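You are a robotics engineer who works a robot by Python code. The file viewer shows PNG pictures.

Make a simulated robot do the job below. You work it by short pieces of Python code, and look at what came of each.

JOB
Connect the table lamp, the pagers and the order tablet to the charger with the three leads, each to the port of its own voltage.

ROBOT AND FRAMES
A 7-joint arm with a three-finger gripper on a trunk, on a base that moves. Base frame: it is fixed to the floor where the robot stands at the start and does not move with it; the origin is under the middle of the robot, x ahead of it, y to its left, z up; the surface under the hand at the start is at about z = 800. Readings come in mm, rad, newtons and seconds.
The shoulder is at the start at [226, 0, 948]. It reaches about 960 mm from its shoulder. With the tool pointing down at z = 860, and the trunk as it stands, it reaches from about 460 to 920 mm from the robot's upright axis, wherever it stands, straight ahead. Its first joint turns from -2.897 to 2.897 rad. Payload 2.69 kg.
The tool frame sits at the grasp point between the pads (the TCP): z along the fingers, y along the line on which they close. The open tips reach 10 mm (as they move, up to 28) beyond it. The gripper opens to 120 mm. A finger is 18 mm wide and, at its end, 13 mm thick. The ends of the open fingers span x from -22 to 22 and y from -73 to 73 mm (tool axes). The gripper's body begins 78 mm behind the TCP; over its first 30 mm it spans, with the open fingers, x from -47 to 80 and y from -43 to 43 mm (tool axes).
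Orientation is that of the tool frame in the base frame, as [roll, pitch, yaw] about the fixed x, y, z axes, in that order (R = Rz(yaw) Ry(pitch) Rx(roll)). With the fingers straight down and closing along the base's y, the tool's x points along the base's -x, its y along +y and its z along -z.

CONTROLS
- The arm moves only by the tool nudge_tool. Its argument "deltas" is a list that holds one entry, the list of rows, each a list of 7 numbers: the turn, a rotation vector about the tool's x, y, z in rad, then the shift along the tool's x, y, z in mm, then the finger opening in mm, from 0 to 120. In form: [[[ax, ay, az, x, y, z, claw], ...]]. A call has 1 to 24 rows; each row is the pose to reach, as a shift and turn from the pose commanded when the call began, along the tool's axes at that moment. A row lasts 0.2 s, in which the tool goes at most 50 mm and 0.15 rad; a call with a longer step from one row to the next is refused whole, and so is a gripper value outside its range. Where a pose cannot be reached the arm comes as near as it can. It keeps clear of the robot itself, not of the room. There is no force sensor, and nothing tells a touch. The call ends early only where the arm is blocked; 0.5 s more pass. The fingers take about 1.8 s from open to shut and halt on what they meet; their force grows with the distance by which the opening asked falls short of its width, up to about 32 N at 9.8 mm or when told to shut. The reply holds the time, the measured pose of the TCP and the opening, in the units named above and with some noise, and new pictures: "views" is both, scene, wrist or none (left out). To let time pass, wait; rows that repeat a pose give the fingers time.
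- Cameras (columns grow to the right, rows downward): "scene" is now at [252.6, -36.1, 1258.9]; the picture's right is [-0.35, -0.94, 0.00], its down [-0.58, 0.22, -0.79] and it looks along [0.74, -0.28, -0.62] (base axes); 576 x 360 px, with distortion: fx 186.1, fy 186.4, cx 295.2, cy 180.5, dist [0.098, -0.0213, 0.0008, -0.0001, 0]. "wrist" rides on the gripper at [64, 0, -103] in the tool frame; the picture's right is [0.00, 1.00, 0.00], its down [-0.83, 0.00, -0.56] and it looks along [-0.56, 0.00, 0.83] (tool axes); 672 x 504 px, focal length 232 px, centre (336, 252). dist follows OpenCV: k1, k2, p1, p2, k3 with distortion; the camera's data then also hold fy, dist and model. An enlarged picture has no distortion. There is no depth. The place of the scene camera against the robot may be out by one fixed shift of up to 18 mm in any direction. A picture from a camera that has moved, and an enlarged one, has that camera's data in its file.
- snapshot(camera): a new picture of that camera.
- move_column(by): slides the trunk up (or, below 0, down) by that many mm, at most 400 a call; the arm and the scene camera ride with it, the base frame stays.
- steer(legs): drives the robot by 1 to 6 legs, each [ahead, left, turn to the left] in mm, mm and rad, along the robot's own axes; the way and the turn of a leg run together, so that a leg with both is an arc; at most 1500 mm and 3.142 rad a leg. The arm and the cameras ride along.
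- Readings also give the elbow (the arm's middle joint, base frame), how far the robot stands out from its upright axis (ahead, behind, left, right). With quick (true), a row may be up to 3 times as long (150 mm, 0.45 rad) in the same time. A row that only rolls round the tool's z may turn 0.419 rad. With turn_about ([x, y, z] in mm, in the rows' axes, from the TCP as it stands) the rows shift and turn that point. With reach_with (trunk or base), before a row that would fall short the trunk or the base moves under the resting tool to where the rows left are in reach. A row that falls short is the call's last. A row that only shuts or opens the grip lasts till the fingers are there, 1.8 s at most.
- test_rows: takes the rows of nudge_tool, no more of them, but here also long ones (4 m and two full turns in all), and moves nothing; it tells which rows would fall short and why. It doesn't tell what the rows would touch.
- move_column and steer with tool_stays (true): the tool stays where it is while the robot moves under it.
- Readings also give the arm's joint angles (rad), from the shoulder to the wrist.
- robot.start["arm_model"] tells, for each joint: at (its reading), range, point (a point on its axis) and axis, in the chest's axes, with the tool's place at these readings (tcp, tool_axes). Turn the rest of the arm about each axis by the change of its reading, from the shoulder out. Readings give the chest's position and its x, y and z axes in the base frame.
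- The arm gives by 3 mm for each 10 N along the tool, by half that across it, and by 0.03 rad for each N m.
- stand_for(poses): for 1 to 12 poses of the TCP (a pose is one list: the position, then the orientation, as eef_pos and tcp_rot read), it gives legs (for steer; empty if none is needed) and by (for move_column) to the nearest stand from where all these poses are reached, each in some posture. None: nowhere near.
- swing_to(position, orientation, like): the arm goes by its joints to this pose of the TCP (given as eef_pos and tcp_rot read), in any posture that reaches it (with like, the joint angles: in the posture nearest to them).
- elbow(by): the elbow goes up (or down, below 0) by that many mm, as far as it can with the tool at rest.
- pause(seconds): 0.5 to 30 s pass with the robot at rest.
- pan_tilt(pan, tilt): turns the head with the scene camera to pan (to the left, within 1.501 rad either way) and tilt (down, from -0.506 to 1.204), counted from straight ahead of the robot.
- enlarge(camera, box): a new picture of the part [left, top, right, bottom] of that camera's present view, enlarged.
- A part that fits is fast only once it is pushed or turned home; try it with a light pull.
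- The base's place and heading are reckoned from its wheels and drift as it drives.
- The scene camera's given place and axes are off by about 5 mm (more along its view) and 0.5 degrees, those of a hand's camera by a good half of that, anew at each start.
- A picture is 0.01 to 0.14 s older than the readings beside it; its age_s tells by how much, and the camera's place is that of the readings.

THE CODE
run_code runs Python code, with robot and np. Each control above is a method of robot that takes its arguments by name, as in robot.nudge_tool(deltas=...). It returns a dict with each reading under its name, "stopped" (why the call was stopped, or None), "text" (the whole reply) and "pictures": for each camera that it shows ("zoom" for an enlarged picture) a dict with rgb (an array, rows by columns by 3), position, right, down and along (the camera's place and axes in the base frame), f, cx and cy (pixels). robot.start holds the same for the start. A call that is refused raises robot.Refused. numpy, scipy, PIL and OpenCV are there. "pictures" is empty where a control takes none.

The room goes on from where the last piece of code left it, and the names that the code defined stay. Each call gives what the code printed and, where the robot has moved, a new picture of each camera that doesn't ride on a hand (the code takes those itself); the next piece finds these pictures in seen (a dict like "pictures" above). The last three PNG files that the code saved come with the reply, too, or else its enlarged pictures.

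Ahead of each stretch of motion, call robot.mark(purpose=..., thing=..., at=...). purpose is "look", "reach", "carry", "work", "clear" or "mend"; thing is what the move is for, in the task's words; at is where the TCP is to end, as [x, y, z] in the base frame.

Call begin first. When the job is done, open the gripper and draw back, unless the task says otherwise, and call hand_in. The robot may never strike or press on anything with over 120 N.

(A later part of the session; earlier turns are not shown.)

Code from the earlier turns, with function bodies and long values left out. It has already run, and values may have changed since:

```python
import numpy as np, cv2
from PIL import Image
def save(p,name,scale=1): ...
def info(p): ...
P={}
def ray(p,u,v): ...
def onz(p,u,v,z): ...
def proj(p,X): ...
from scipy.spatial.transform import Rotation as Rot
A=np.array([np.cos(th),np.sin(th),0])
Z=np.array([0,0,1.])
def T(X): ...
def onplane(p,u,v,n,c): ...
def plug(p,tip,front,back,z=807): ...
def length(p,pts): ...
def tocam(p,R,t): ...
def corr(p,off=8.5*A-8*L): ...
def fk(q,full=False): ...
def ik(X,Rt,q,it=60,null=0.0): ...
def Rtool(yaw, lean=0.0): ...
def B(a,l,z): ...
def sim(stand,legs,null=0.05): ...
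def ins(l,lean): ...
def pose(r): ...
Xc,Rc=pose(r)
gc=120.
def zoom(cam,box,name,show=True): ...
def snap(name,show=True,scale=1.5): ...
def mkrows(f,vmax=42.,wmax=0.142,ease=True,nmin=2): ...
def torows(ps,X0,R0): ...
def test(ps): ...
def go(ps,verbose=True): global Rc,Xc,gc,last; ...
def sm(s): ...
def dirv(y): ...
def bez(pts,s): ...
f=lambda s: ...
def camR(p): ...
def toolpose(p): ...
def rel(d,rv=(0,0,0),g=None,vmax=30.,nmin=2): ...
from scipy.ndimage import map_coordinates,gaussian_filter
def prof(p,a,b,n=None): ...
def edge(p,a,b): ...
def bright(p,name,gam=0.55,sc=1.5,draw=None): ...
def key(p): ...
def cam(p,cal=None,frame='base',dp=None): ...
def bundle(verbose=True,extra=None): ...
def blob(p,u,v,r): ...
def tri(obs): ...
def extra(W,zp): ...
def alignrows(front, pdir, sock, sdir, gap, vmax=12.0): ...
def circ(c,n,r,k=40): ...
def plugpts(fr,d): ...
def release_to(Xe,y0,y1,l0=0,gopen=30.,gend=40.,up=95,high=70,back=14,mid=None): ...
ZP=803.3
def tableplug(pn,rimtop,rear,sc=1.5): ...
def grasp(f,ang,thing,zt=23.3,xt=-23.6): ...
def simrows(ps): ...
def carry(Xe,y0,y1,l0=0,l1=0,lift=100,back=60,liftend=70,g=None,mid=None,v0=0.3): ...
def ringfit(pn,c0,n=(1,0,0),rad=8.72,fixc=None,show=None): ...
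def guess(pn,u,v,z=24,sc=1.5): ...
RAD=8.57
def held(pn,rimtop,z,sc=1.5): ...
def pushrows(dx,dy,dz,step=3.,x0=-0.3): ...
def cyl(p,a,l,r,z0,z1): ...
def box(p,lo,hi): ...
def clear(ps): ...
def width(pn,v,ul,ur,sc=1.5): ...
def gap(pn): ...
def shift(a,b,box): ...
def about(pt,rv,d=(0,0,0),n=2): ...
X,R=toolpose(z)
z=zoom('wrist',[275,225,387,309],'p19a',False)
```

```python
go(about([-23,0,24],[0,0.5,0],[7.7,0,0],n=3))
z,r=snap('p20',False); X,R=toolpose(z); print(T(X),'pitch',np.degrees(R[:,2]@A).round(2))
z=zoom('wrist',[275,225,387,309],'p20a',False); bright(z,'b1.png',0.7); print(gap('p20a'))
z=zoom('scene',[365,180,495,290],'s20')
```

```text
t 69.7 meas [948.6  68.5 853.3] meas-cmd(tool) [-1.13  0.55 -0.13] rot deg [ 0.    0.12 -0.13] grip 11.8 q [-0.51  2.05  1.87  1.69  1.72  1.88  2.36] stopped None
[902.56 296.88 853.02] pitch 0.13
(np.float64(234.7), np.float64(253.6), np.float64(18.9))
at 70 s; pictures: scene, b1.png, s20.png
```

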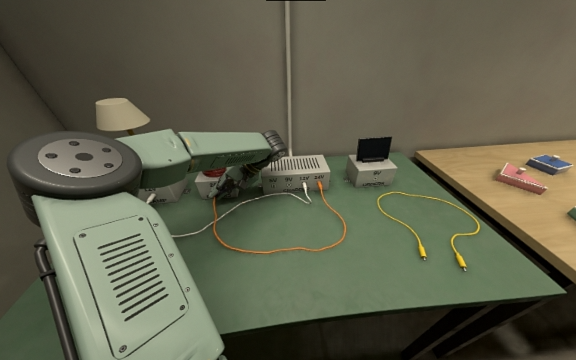

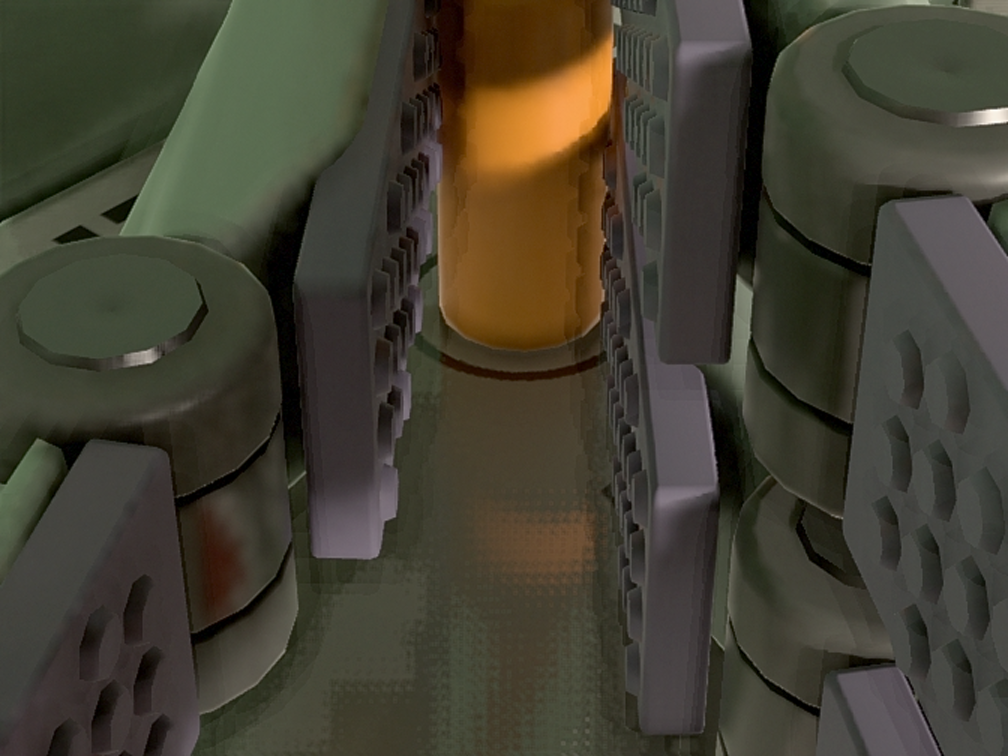

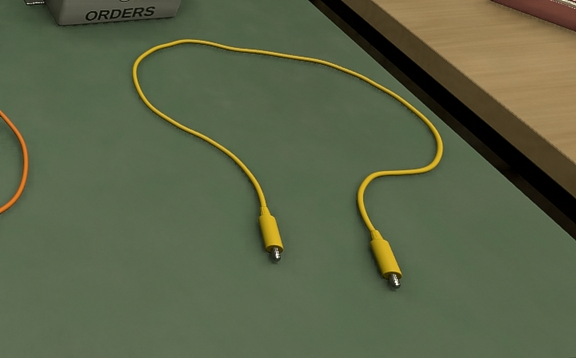

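```python
def old2new(Y): return Rot.from_euler('z',0.12,degrees=True).apply(Y-np.array([0.02,0.07,0]))
q=cam(P['wy']); YP={}
for nm,fr,bk in(('Y2',(62,79),(66,200)),('Y1',(497,324),(485,426))):
    F=old2new(onz(q,*fr,ZP));Rr=old2new(onz(q,*bk,ZP));d=F-Rr;YP[nm]=(F,np.degrees(np.arctan2(d[1],d[0])));print(nm,YP[nm],T(F))
s20=P['s20'];s14=P['s14']
print('scene check O2',onz(s14,205,307,ZP),'Y1',onz(s20,275,251,ZP),'Y2',onz(s20,393,277,ZP))
F,yw=YP['Y1']; Xe=F-23.8*dirv(yw); Xe[2]=866.
a1,a2=release_to(Xe,-13.6,yw,l0=50,up=70,back=46,high=80); print(len(a2),test(a1+a2),clear(a1),clear(a2)); print(np.array([T(p[0]) for p in a2]).round(0)[::2])
```

```text
Y2 (array([ 518.71, -461.01,  803.3 ]), np.float64(144.09394994502432)) [ 615.67 -320.22  803.3 ]
Y1 (array([ 565.84, -396.03,  803.3 ]), np.float64(144.35837464074612)) [ 645.48 -245.69  803.3 ]
scene check O2 [ 595.63 -167.77  803.3 ] Y1 [ 562.8  -390.37  803.3 ] Y2 [ 516.07 -456.    803.3 ]
23 every row is in reach {'stack': np.float64(10.0), 'shade': np.float64(205.0), 'pagerbox': np.float64(28.0), 'charger': np.float64(16.0), 'tablet': np.float64(240.0), 'lampbox': np.float64(186.0)} {'stack': np.float64(34.0), 'shade': np.float64(215.0), 'pagerbox': np.float64(51.0), 'charger': np.float64(19.0), 'tablet': np.float64(210.0), 'lampbox': np.float64(208.0)}
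[[ 884.  278.  870.]
 [ 848.  244.  883.]
 [ 821.  202.  893.]
 [ 798.  156.  900.]
 [ 776.  107.  906.]
 [ 755.   51.  910.]
 [ 734.  -13.  913.]
 [ 713.  -81.  913.]
 [ 695. -144.  910.]
 [ 681. -200.  901.]
 [ 671. -241.  886.]
 [ 668. -254.  866.]]
at 70 s; pictures: scene
```

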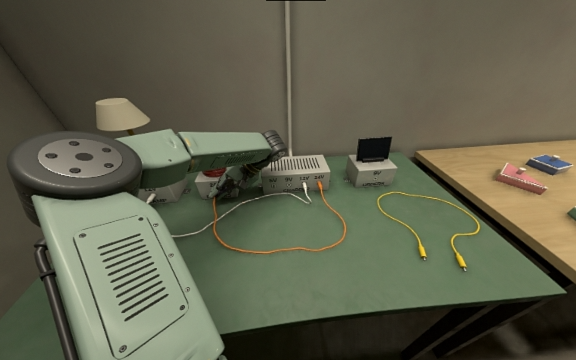

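```python
robot.mark(purpose='clear',thing='orange plug in the pagers',at=[float(v) for v in a1[-1][0]])
go(a1)
z,r=snap('r4',False); z=zoom('wrist',[275,190,387,274],'r4a',False); bright(z,'b1.png',0.7)
robot.mark(purpose='reach',thing='yellow lead, first plug',at=[float(Xe[0]),float(Xe[1]),827.])
go(a2)
z,r=snap('h5'); z=zoom('wrist',[280,180,392,264],'h5a',False); bright(z,'b2.png',0.7)
```

```text
t 71.3 meas [935.4  54.9 865.6] meas-cmd(tool) [ 1.25 -0.54 -0.66] rot deg [ 0.    0.01 -0.18] grip 29.7 q [-0.51  2.07  1.85  1.72  1.68  1.91  2.33] stopped None
t 76.3 meas [ 584.3 -413.7  866.6] meas-cmd(tool) [ 1.5  3.6 -0.6] rot deg [ 0.15 -0.17 -0.06] grip 39.4 q [ 0.25  1.94  1.47  1.75  1.19  1.6  -1.4 ] stopped None
at 76 s; pictures: scene, b1.png, h5.png, b2.png
```

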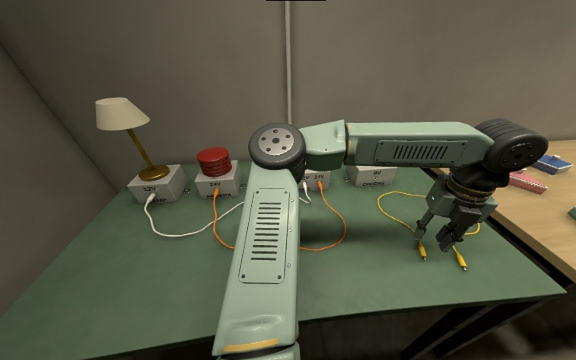

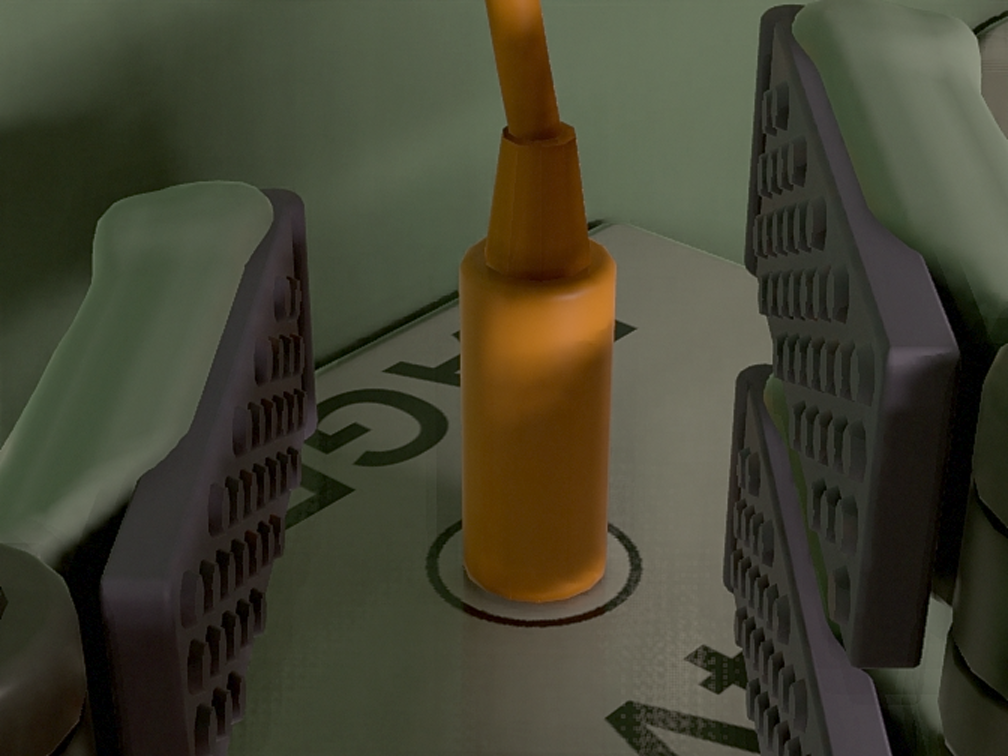

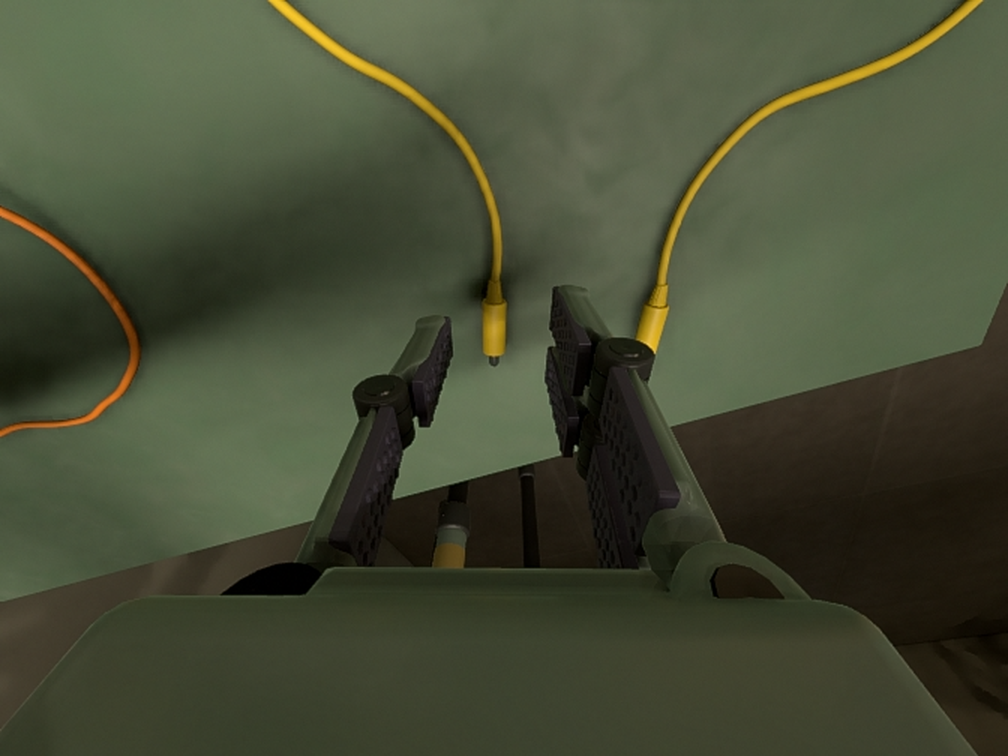

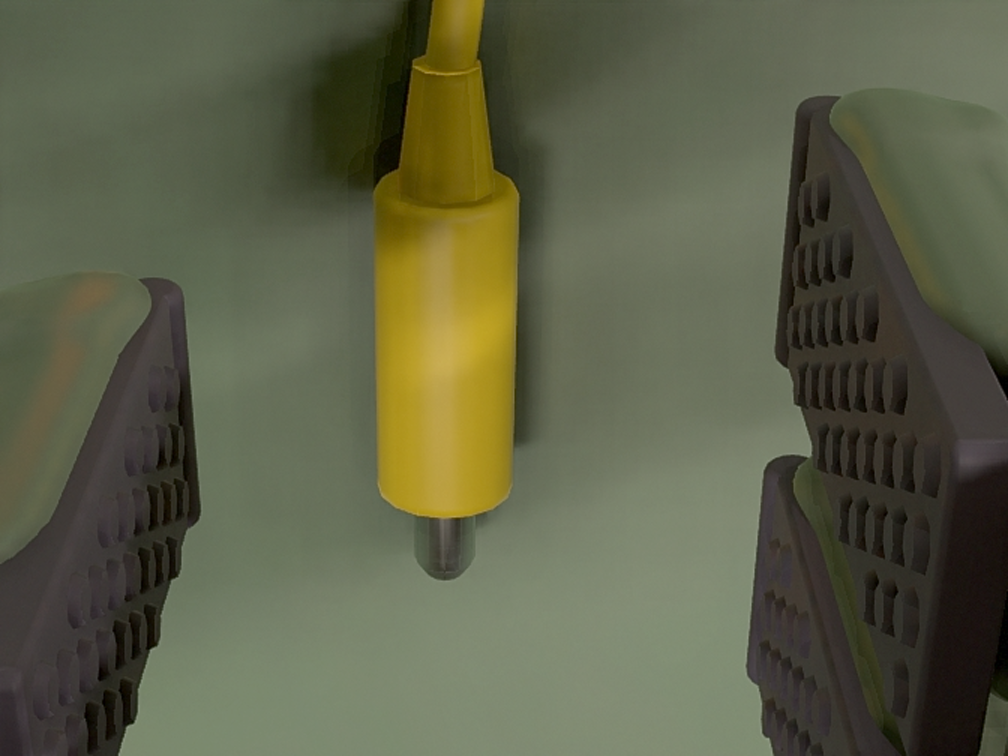

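```python
ims=[]
for pn,u,v in(('r1a',550,586),('r2a',527,610),('r3a',535,598),('r4a',534,602)):
    u=int(u/1.5);v=int(v/1.5)
    S=ringfit(pn,guess(pn,u*1.5,v*1.5-41,46),rad=RAD)
    im=P[pn]['rgb'].astype(float); col=np.log(im[:,u-8:u+9].mean(1)+10); g=gaussian_filter(col,(0.8,0),order=(1,0)); m=np.linalg.norm(g,axis=1)
    i=v-4+m[v-4:v+5].argmax(); rim=i+.5+0.5*(m[i-1]-m[i+1])/(m[i-1]-2*m[i]+m[i+1])
    F=onz(cam(P[pn],frame='tool'),u,rim,S[2]-6); print('   rim',round(rim,1),'gap mm',round(F[0]-S[0],2))
    ims.append(cv2.resize((255*(P[pn]['rgb'][v-70:v+30,u-75:u+75]/255.)**.6).astype(np.uint8),None,fx=4,fy=4,interpolation=cv2.INTER_CUBIC))
Image.fromarray(np.vstack([np.hstack(ims[:2]),np.hstack(ims[2:])])).save('b1.png')
```

```text
r1a centre [-30.4    1.82  44.83] n 65 rms 0.048
   rim 390.7 gap mm 0.03
r2a centre [-32.13  -0.21  43.79] n 66 rms 0.032
   rim 406.3 gap mm 0.14
r3a centre [-31.06   0.58  44.03] n 66 rms 0.05
   rim 397.7 gap mm 0.19
r4a centre [-31.94   0.52  44.31] n 61 rms 0.05
   rim 400.6 gap mm 0.45
at 76 s; pictures: b1.png
```

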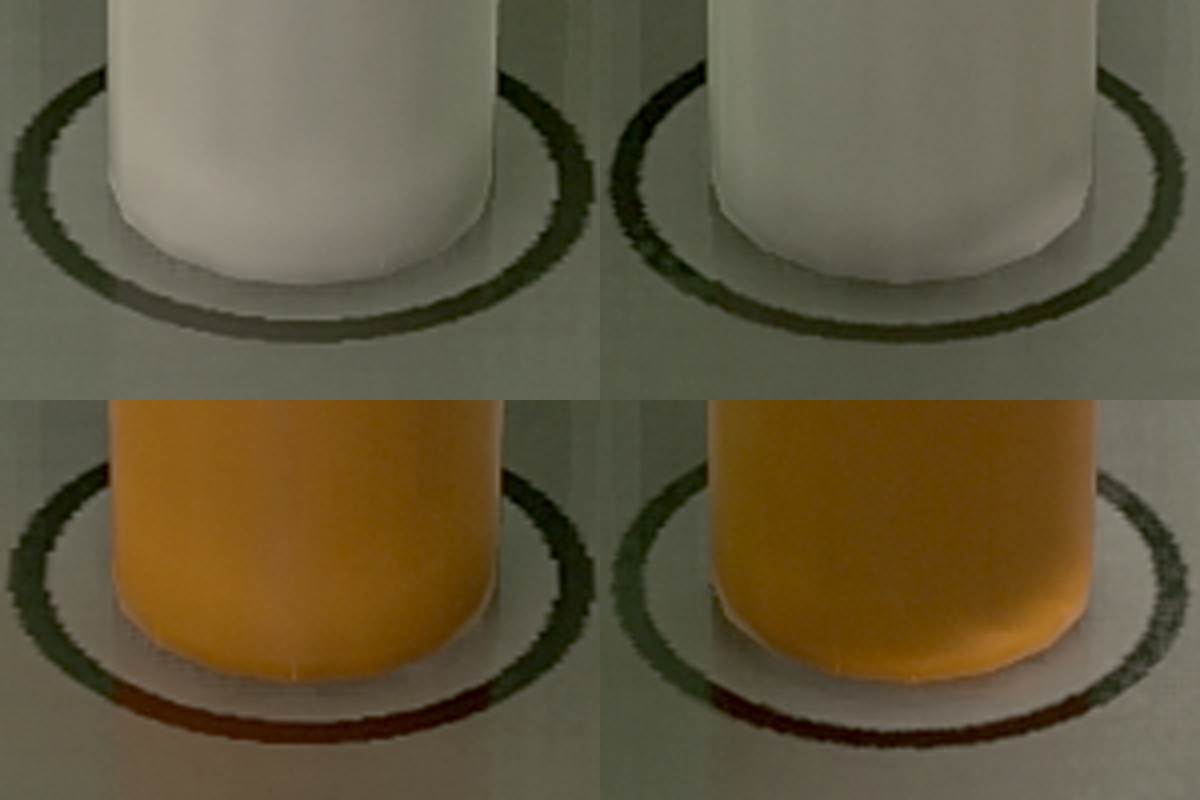

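```python
def descend(f,ang,thing,zt=23.3,xt=-24.0,short=8,bias=(0,0)):
    X0,R0=Xc.copy(),Rc.copy(); Rz=Rot.from_euler('z',ang,degrees=True).as_matrix()
    d=f-Rz@np.array([xt,-0.2,zt])+np.r_[bias,-short]; print('shift',d)
    ps=mkrows(lambda s:(X0+R0@np.array([d[0]*sm(s*1.5),d[1]*sm(s*1.5),d[2]*s]),R0@Rot.from_euler('z',ang*sm(s*1.5),degrees=True).as_matrix(),40-12*s),vmax=16)
    robot.mark(purpose='reach',thing=thing,at=[float(v) for v in ps[-1][0]-Z*short]); go(ps)
def finish(f,zt=23.5,xt=-24.0):
    d=f-np.array([xt,-0.2,zt]); print('shift',d); X0,R0=Xc.copy(),Rc.copy()
    go([(X0+R0@(d*[1,1,.7]),R0,24.),(X0+R0@d,R0,20.),(X0+R0@d,R0,0.)])
f_,ang=tableplug('h5a',(445,517),(446.3,195))
descend(f_,ang,'yellow lead, first plug',bias=(0.6,1.0))
z,r=snap('h5n',False); z=zoom('wrist',[278,195,390,279],'h5c',False); bright(z,'b2.png',0.7)
```

```text
front [-25.48  -3.48  62.05] rear [ 1.54 -3.31 61.98] len 27.0 turn about z 0.36 world [ 565.2  -394.09  803.3 ] tool-cmd [0.23 2.12 0.72]
shift [-0.88 -2.13 30.75]
t 77.4 meas [ 585.1 -409.2  836.9] meas-cmd(tool) [ 0.42  1.6  -1.65] rot deg [ 0.03 -0.17 -0.19] grip 27.6 q [ 0.24  1.89  1.5   1.79  1.24  1.56 -1.42] stopped None
at 77 s; pictures: scene, b2.png
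```

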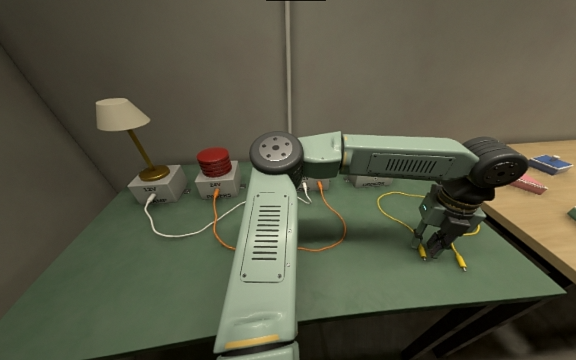

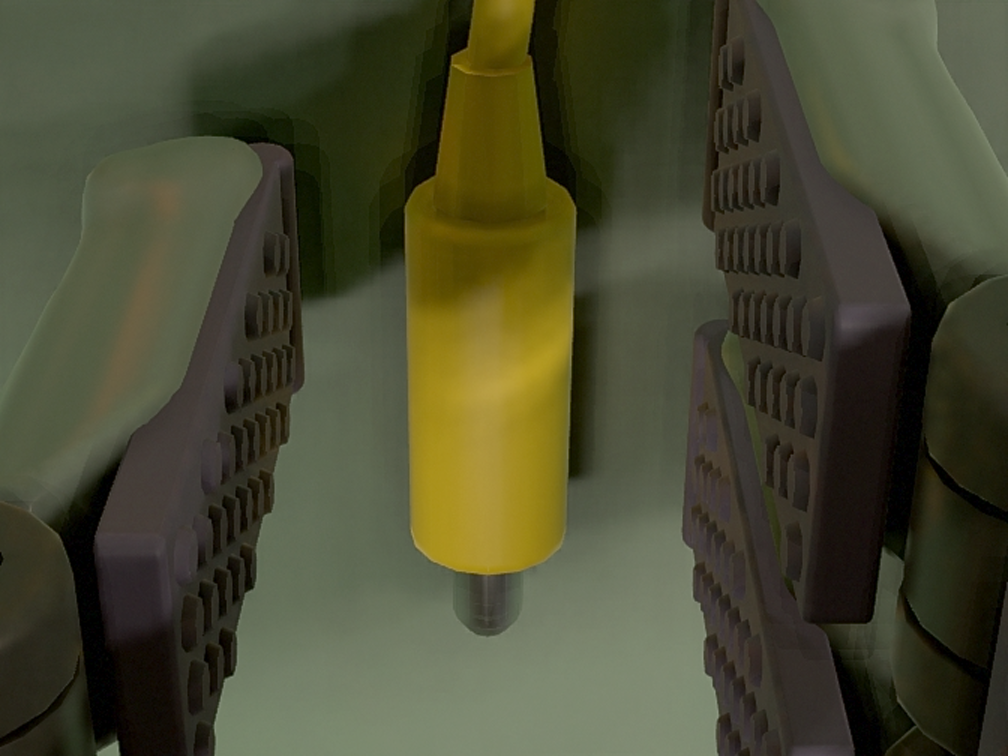

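```python
def sizeplug(pn,rimtop,rear,sc=1.5,Lp=27.27):
    qt=cam(P[pn],frame='tool')
    def f(z): return onz(qt,rimtop[0]/sc,rimtop[1]/sc,z-6)+[0,0,6.],onz(qt,rear[0]/sc,rear[1]/sc,z)
    zs=np.linspace(10,90,161); Ls=[np.linalg.norm(f(z)[0]-f(z)[1]) for z in zs]; z=np.interp(Lp,Ls,zs); return f(z)[0]
print([sizeplug(*a_) for a_ in(('h2a',(473,432),(479,105)),('h3a',(477,489),(470.3,166)),('h4a',(469,492),(470.5,166)),('h5a',(445,517),(446.3,195)))])
f_,ang=tableplug('h5c',(488,574),(490.7,209)); print(sizeplug('h5c',(488,574),(490.7,209)))
zz=np.mean([f_[2],836.9-ZP,sizeplug('h5c',(488,574),(490.7,209))[2]]); f_=held('h5c',(488,574),zz); print(f_)
finish(f_)
z,r=snap('g5',False); print(toolpose(z)[0])
z=zoom('wrist',[275,200,387,284],'g5a',False); bright(z,'b1.png',0.7)
z=zoom('wrist',[420,190,532,274],'g5c',False); bright(z,'b2.png',0.8)
```

```text
[array([-22.69,  -1.08,  64.19]), array([-24.43,  -0.75,  65.16]), array([-23.83,  -1.42,  63.55]), array([-26.33,  -3.53,  63.49])]
front [-25.24  -0.77  32.94] rear [ 1.98 -0.64 32.87] len 27.2 turn about z 0.27 world [ 564.74 -393.14  803.3 ] tool-cmd [-0.16  1.19 -0.93]
[-25.46  -0.78  33.23]
[-25.48  -0.78  33.26]
shift [-1.48 -0.58  9.76]
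t 78.7 meas [ 585.3 -405.5  827. ] meas-cmd(tool) [-0.12 -0.92 -1.51] rot deg [-0.09 -0.17 -0.07] grip 12.2 q [ 0.24  1.88  1.51  1.81  1.26  1.55 -1.43] stopped None
[ 583.95 -406.4   827.47]
at 79 s; pictures: scene, b1.png, b2.png
```

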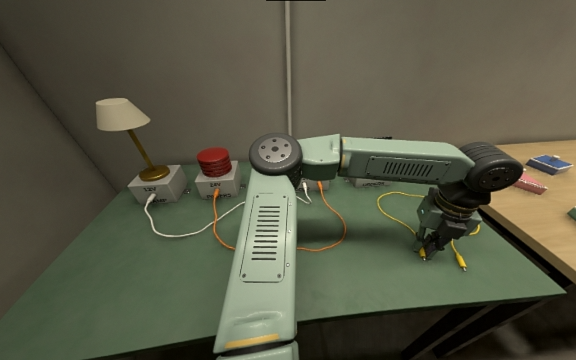

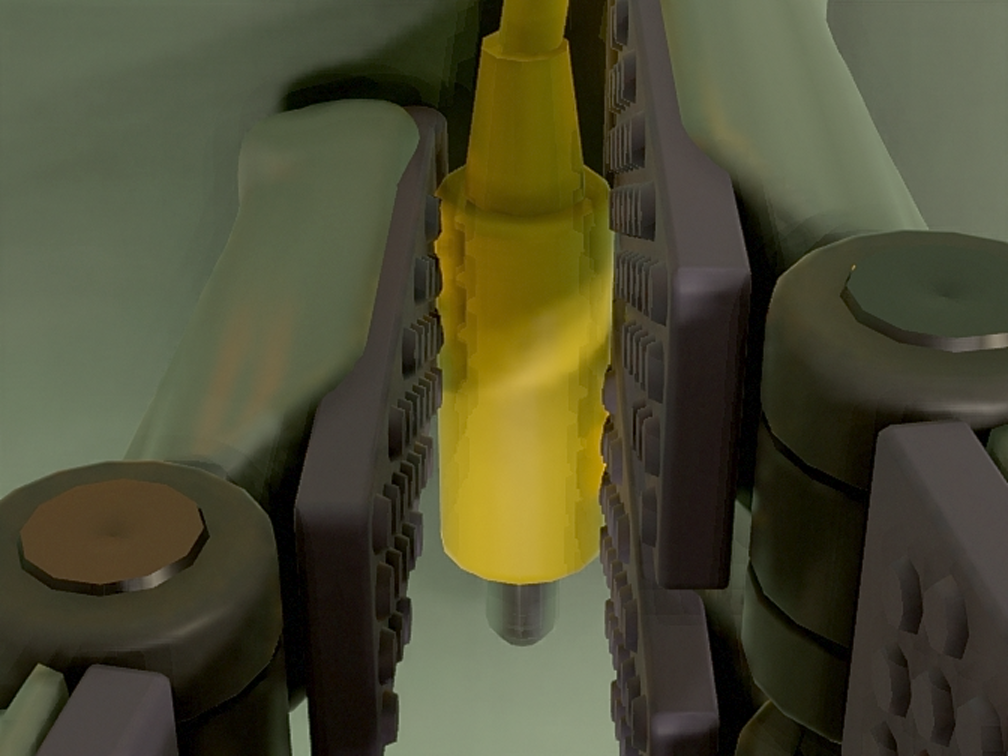

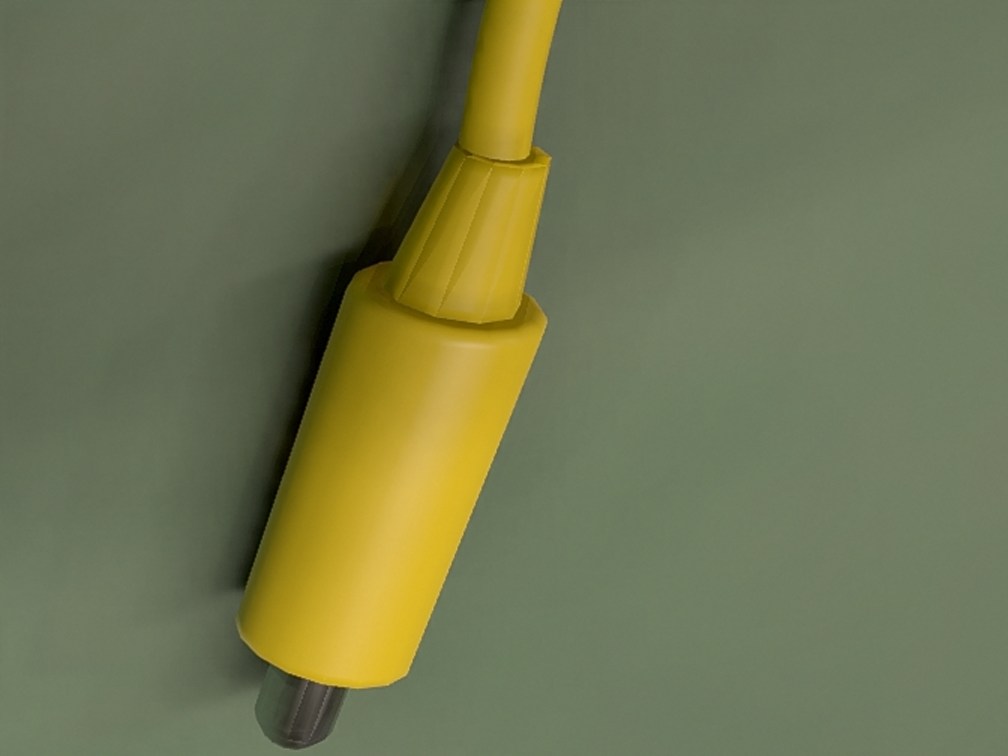

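```python
q=cam(P['g5c']); F=onz(q,323.5/1.5,651/1.5,ZP);Rr=onz(q,449/1.5,301/1.5,ZP); d=F-Rr; print('Y2',F,np.linalg.norm(d),np.degrees(np.arctan2(d[1],d[0])))
Xe=B(929.5-23.7-31,-246.0,861.0)
ps=carry(Xe,144.0,-13.5,lift=120,liftend=45,back=70); print(len(ps),test(ps+[(Xe+38*A,ps[-1][1],0)]),clear(ps),clear([(Xe+33*A,ps[-1][1],0)]))
robot.mark(purpose='carry',thing='yellow lead to the order tablet',at=[float(v) for v in Xe+31*A])
go(ps)
z,r=snap('p21'); X,R=toolpose(z); print(T(X),'pitch',np.degrees(R[:,2]@A).round(2))
z=zoom('wrist',[275,230,387,314],'p21a',False)
q=cam(z);S0=q['R'].T@(B(929.5,-246,837.3)-q['X']);print('expected',S0)
bright(z,'b1.png',0.7)
S=ringfit('p21a',S0,rad=RAD,show='b1.png');print(T(q['X']+q['R']@S), q['R'].T@dirv(-13.55)*57.3)
```

```text
Y2 [ 515.77 -458.16  803.3 ] 28.808356541732575 144.74198192895415
21 every row is in reach {'stack': np.float64(467.0), 'shade': np.float64(642.0), 'pagerbox': np.float64(451.0), 'charger': np.float64(133.0), 'tablet': np.float64(48.0), 'lampbox': np.float64(639.0)} {'stack': np.float64(466.0), 'shade': np.float64(645.0), 'pagerbox': np.float64(456.0), 'charger': np.float64(133.0), 'tablet': np.float64(15.0), 'lampbox': np.float64(646.0)}
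t 83.3 meas [ 786.8 -452.5  862.7] meas-cmd(tool) [ 1.26 -0.41 -1.7 ] rot deg [ 0.03 -0.17 -0.06] grip 12.2 q [0.33 1.76 1.42 1.13 1.47 1.78 1.9 ] stopped None
[ 872.18 -246.17  861.66] pitch 0.24
expected [-57.21  -0.97  24.6 ]
p21a centre [-54.51  -0.27  23.97] n 81 rms 0.04
[ 926.79 -245.36  837.91] [-57.3   -0.57   0.24]
at 83 s; pictures: scene, p21.png, b1.png
```

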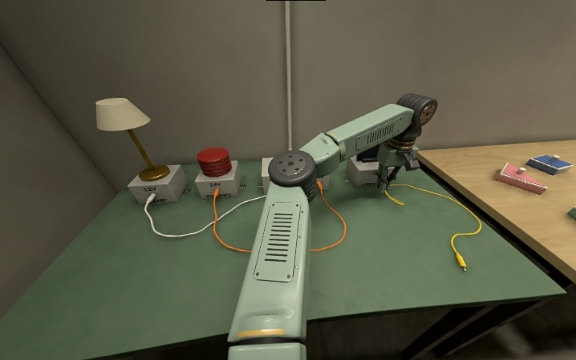

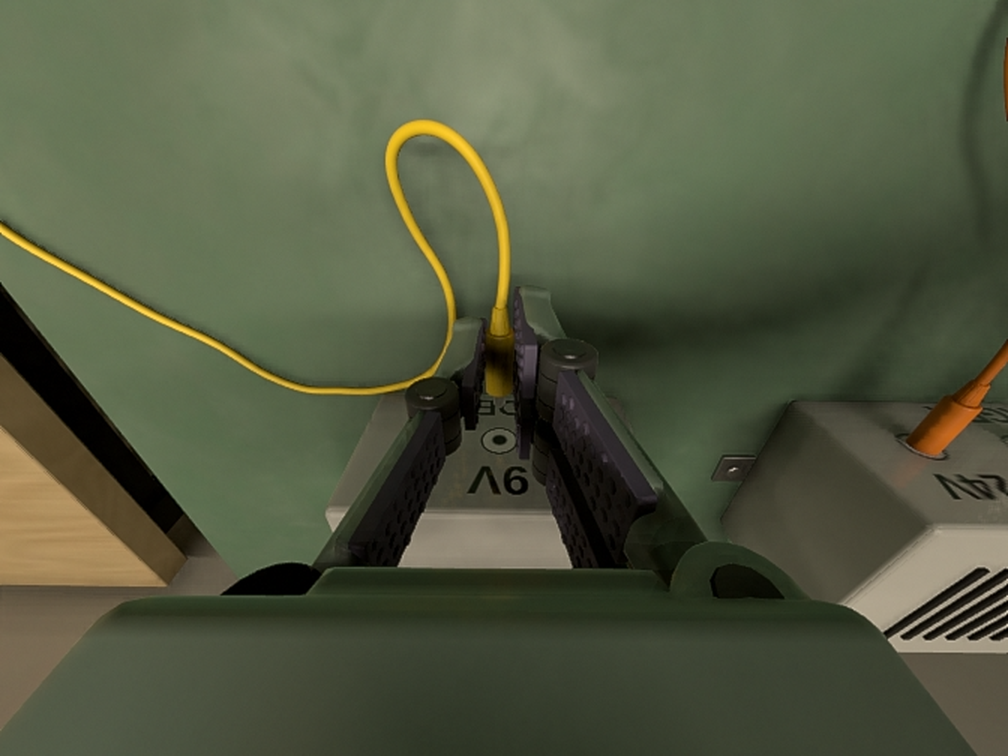

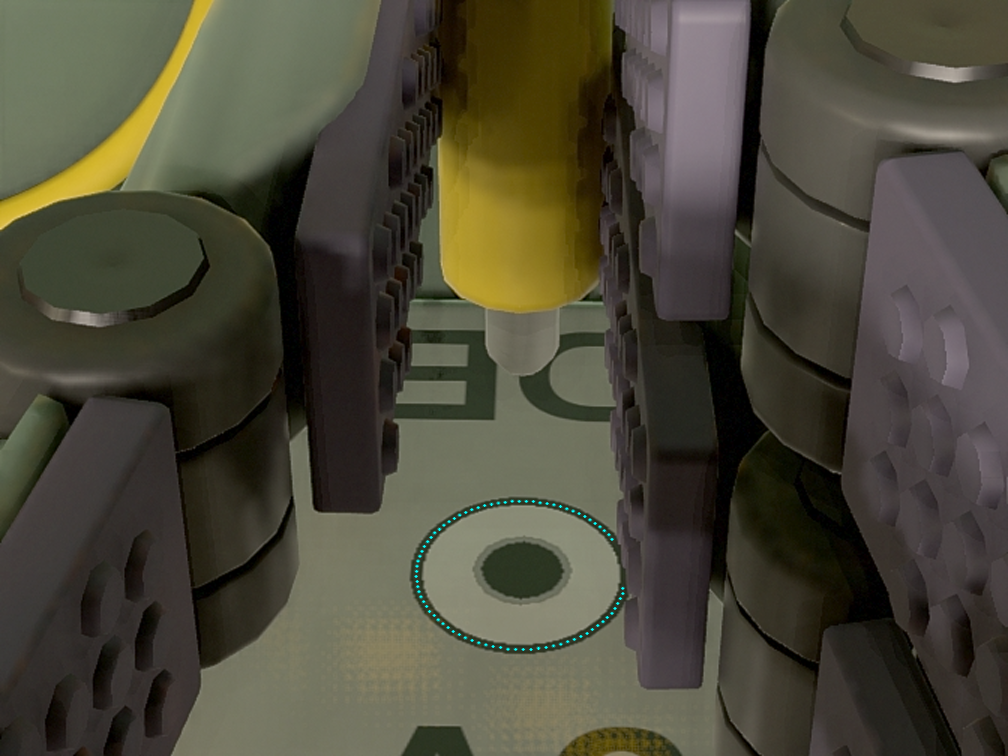

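```python
PF=held('p21a',(522,312.5),23.9); print(PF)
ps=alignrows(PF,[-27.6,-0.1,0],[-54.6,-0.27,24.1],[-57.3,-0.3,0.2],13.3)
go(ps)
z,r=snap('p22',False); X,R=toolpose(z); print(T(X),'pitch',np.degrees(R[:,2]@A).round(2))
z=zoom('wrist',[275,225,387,309],'p22a',False)
S=ringfit('p22a',[-35.7,-0.3,24.],rad=RAD,show='b1.png'); q=cam(z);print(T(q['X']+q['R']@S))
```

```text
[-23.49  -0.11  23.9 ]
shift [-17.89  -0.05   0.07] turn [-0.    0.2   0.09]
t 84.3 meas [ 804.6 -456.9  861.5] meas-cmd(tool) [ 0.82 -0.49 -0.57] rot deg [-0.03 -0.03 -0.15] grip 12.2 q [0.36 1.76 1.44 1.03 1.48 1.78 1.96] stopped None
[ 891.64 -246.23  862.31] pitch -0.26
p22a centre [-37.25  -0.33  23.39] n 62 rms 0.051
[ 928.78 -245.84  838.75]
at 84 s; pictures: scene, b1.png
```

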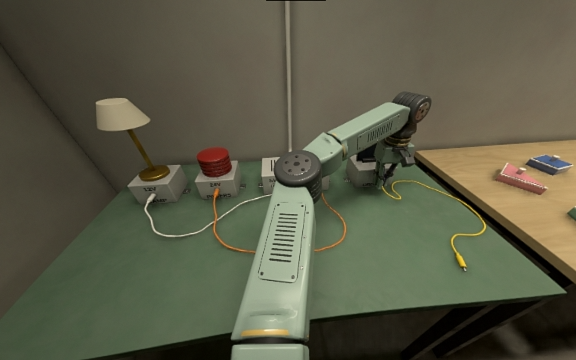

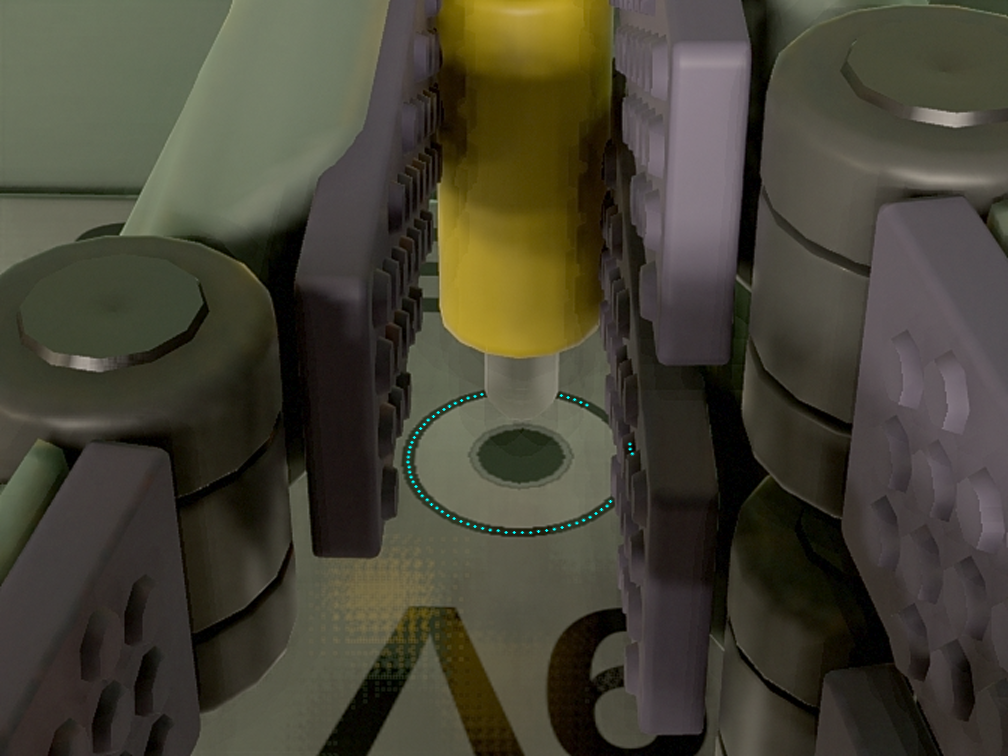

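```python
def push2(dx,dy,dz,pitch=-0.6,x0=-1.5,step=3.):
    X0,R0,g0=Xc.copy(),Rc.copy(),gc; pt=np.array([-23.5,0,24]); n=int(np.ceil(abs(dx-x0)/step)); out=[]
    for i,x in enumerate(np.linspace(x0,dx,n+1)):
        Rr=Rot.from_euler('y',pitch*i/n,degrees=True).as_matrix(); out.append((X0+R0@(np.array([x,dy,dz])+pt-Rr@pt),R0@Rr,g0))
    return out
robot.mark(purpose='work',thing='yellow plug into the order tablet',at=[float(v) for v in Xc+Rc@np.array([-13.9,-.2,-.1])])
go(push2(-20.2,-0.2,-0.1))
z,r=snap('p23',False); X,R=toolpose(z); print(T(X),'pitch',np.degrees(R[:,2]@A).round(2))
z=zoom('wrist',[275,225,387,309],'p23a',False); bright(z,'b1.png',0.7); print(gap('p23a'))
```

```text
t 86.2 meas [ 819.5 -458.9  862.3] meas-cmd(tool) [ 5.8   1.27 -1.63] rot deg [-0.32  0.8  -0.21] grip 12.2 q [0.4  1.76 1.45 0.93 1.49 1.79 2.03] stopped None
[ 904.79 -246.53  861.48] pitch -0.38
(np.float64(238.0), np.float64(255.3), np.float64(17.3))
at 86 s; pictures: scene, b1.png
```

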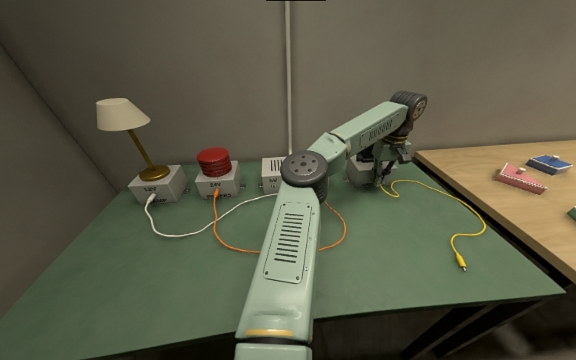

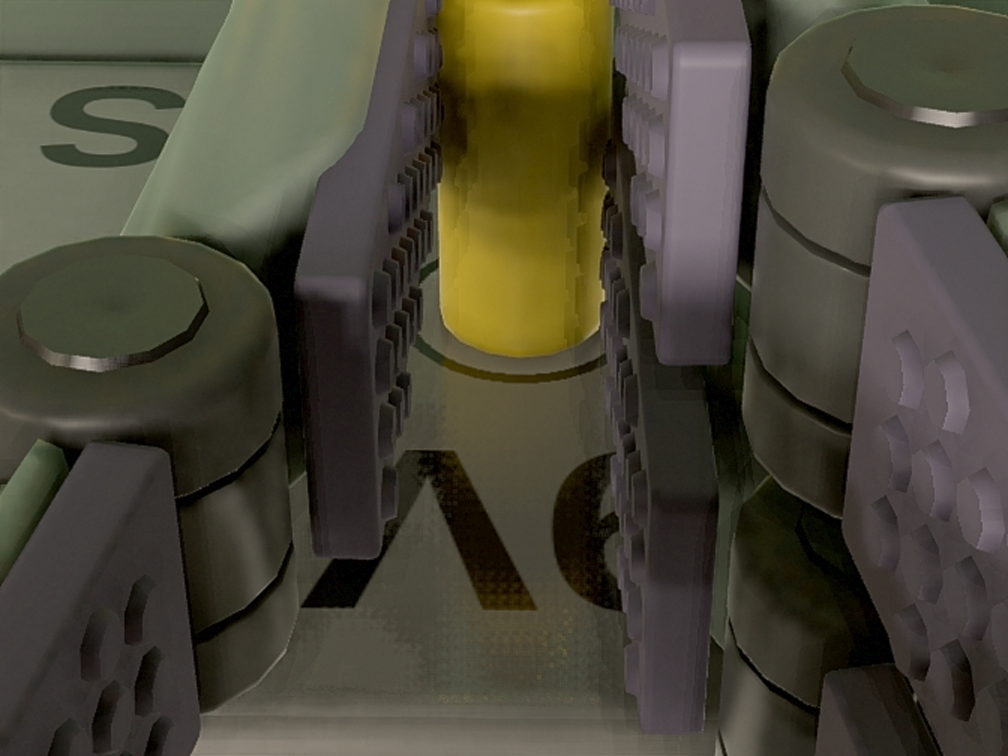

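```python
go(about([-23.5,0,24],[0,0.6,0],[7.4,0,-0.2],n=3))
z,r=snap('p24',False); X,R=toolpose(z); print(T(X),'pitch',np.degrees(R[:,2]@A).round(2))
z=zoom('wrist',[275,225,387,309],'p24a',False); bright(z,'b1.png',0.7); print(gap('p24a'))
z=zoom('scene',[365,180,495,290],'s24')
```

```text
t 87.0 meas [ 819.4 -458.7  862.2] meas-cmd(tool) [-1.19  1.44 -1.1 ] rot deg [ 0.04  0.03 -0.27] grip 12.2 q [0.39 1.76 1.45 0.96 1.49 1.78 2.01] stopped None
[ 905.88 -247.19  860.16] pitch -0.03
(np.float64(238.4), np.float64(255.9), np.float64(17.5))
at 87 s; pictures: scene, b1.png, s24.png
```

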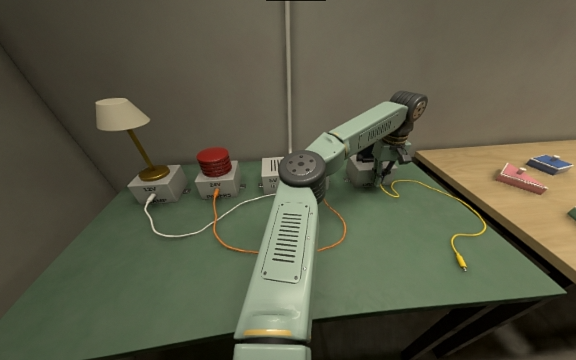

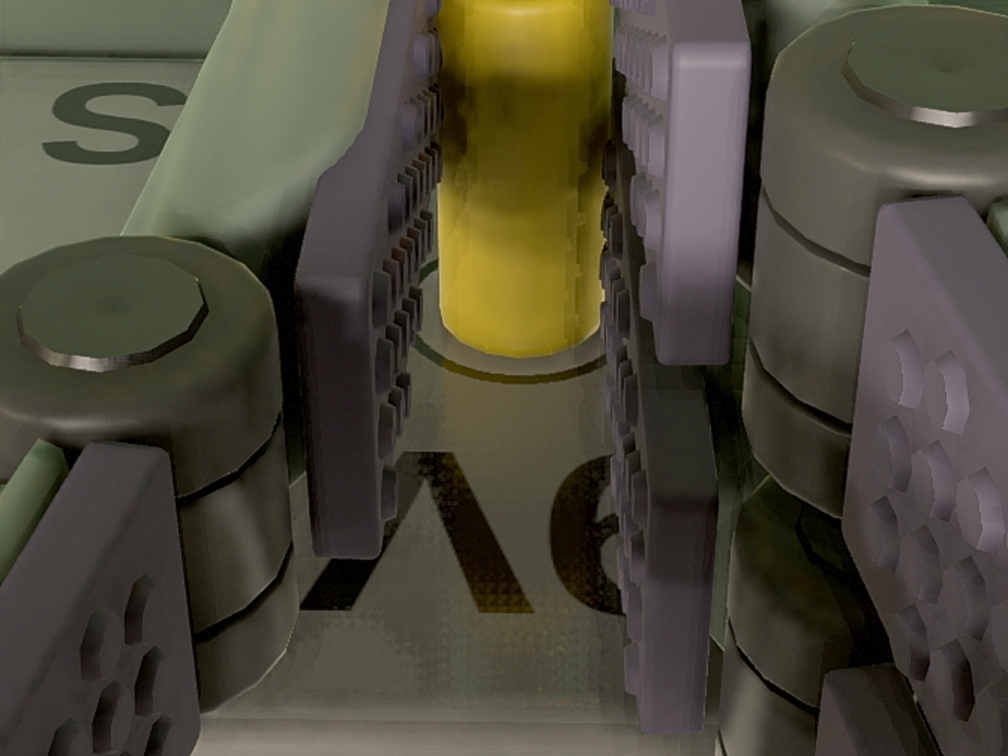

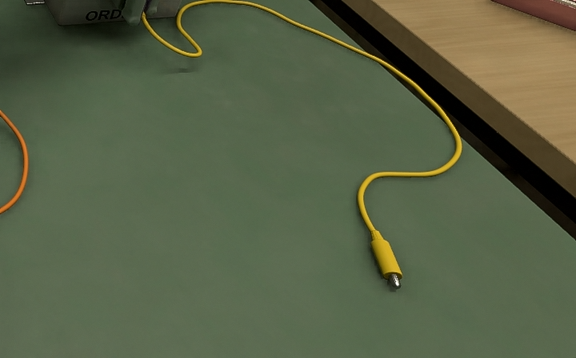

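```python
Xe=np.array([517.2,-459.0,0])-24*dirv(144.4); Xe[2]=856.
a1,a2=release_to(Xe,-13.55,144.4,up=70,high=65,back=20); print(len(a2),test(a1+a2),clear(a2)); print(np.array([T(p[0]) for p in a2]).round(0)[::3])
robot.mark(purpose='clear',thing='yellow plug in the order tablet',at=[float(v) for v in a1[-1][0]])
go(a1)
z,r=snap('r5',False); z=zoom('wrist',[275,190,387,274],'r5a',False); bright(z,'b1.png',0.7)
robot.mark(purpose='reach',thing='yellow lead, second plug',at=[float(Xe[0]),float(Xe[1]),827.])
go(a2)
z,r=snap('h6'); z=zoom('wrist',[280,185,392,269],'h6a',False); bright(z,'b2.png',0.7)
```

```text
21 every row is in reach {'stack': np.float64(463.0), 'shade': np.float64(640.0), 'pagerbox': np.float64(455.0), 'charger': np.float64(143.0), 'tablet': np.float64(26.0), 'lampbox': np.float64(643.0)}
[[ 893. -246.  887.]
 [ 855. -254.  908.]
 [ 808. -267.  917.]
 [ 760. -283.  918.]
 [ 713. -299.  911.]
 [ 672. -314.  897.]
 [ 642. -325.  874.]]
t 88.4 meas [ 811.7 -456.9  880.4] meas-cmd(tool) [-0.22  1.38  0.73] rot deg [ 0.04 -0.09 -0.27] grip 29.7 q [0.39 1.78 1.43 0.97 1.47 1.81 2.  ] stopped None
t 93.1 meas [ 536.2 -471.8  858.8] meas-cmd(tool) [-1.1  -0.65 -2.8 ] rot deg [0.26 0.   0.21] grip 39.8 q [ 0.47  1.91  1.52  1.6   1.23  1.61 -1.46] stopped None
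at 93 s; pictures: scene, b1.png, h6.png, b2.png
```

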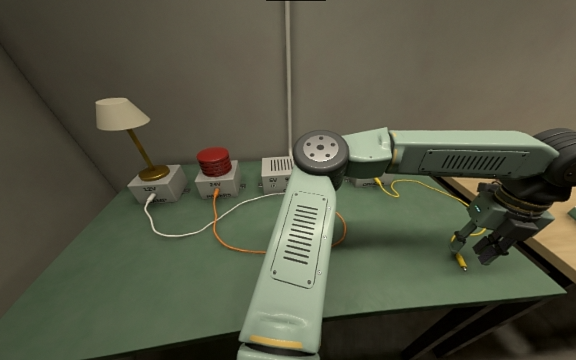

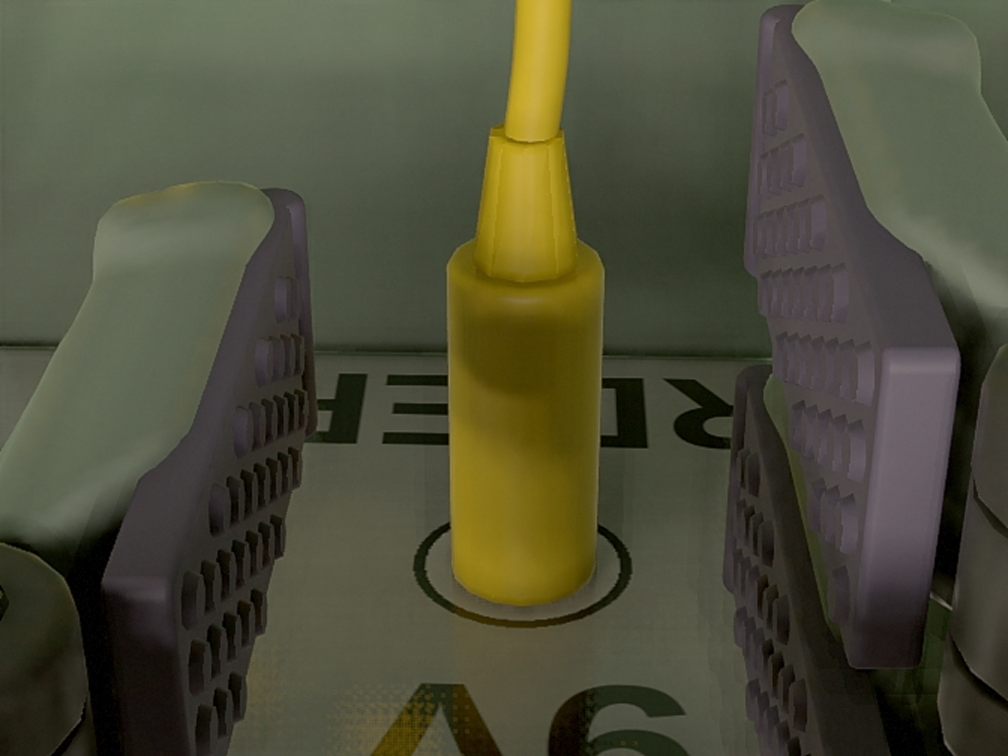

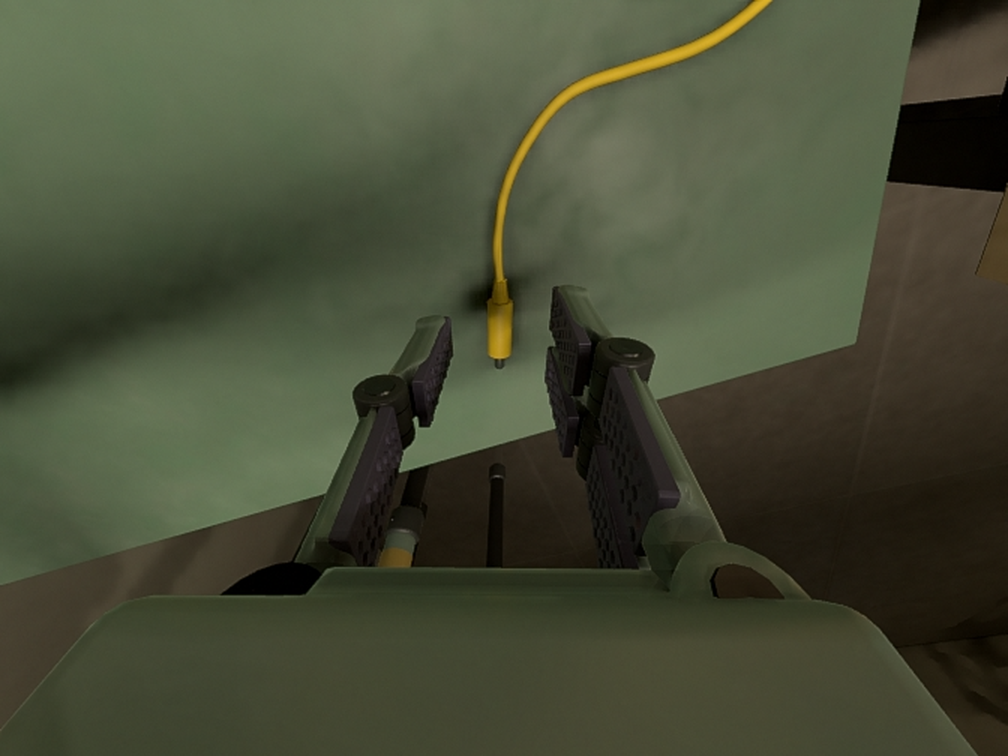

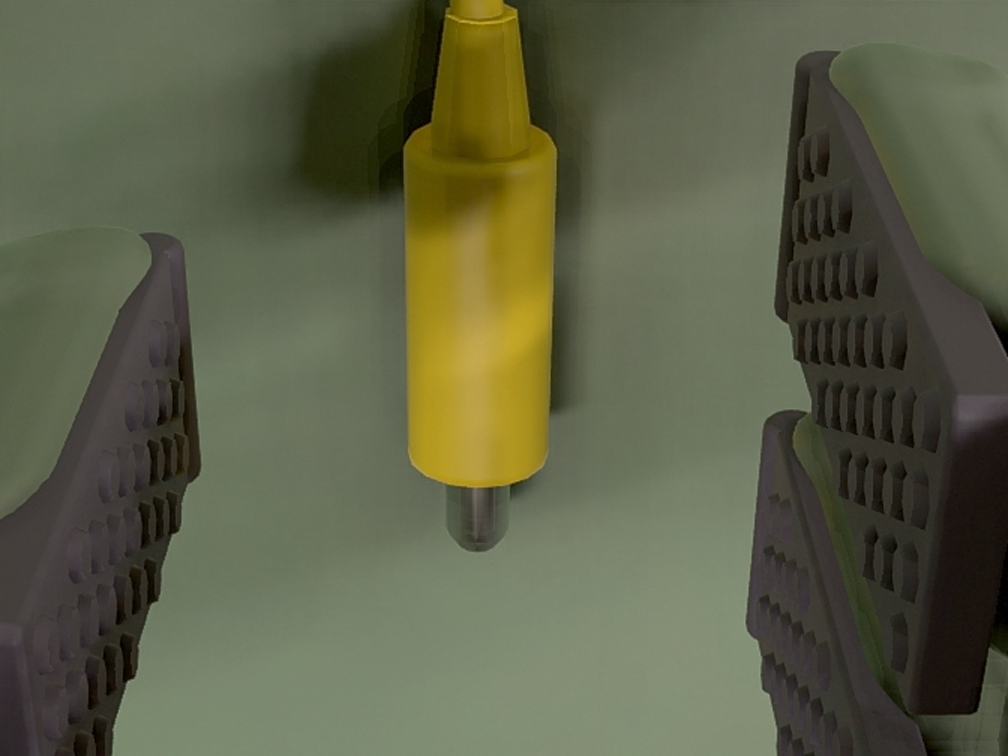

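```python
f_,ang=tableplug('h6a',(478,488),(480.3,150)); s_=sizeplug('h6a',(478,488),(480.3,150)); print(s_)
zz=np.mean([f_[2],858.8-ZP,s_[2]]); f_=held('h6a',(478,488),zz); print(f_)
grasp(f_,ang,'yellow lead, second plug',zt=23.9,xt=-24.3)
z,r=snap('g6',False); print(toolpose(z)[0])
z=zoom('wrist',[275,200,387,284],'g6a',False); bright(z,'b1.png',0.7)
```

```text
front [-21.99  -0.48  53.41] rear [ 4.9  -0.4  53.47] len 26.9 turn about z 0.17 world [ 519.62 -458.08  803.3 ] tool-cmd [-0.69 -1.68 -0.76]
[-23.07  -0.51  55.27]
[-22.76  -0.51  54.73]
shift [ 1.54 -0.23 30.83]
t 94.9 meas [ 539.1 -472.1  827.2] meas-cmd(tool) [-0.12 -1.86 -2.03] rot deg [ 0.15 -0.11  0.04] grip 12.1 q [ 0.47  1.87  1.56  1.63  1.27  1.56 -1.47] stopped None
[ 538.92 -471.7   826.58]
at 95 s; pictures: scene, b1.png
```

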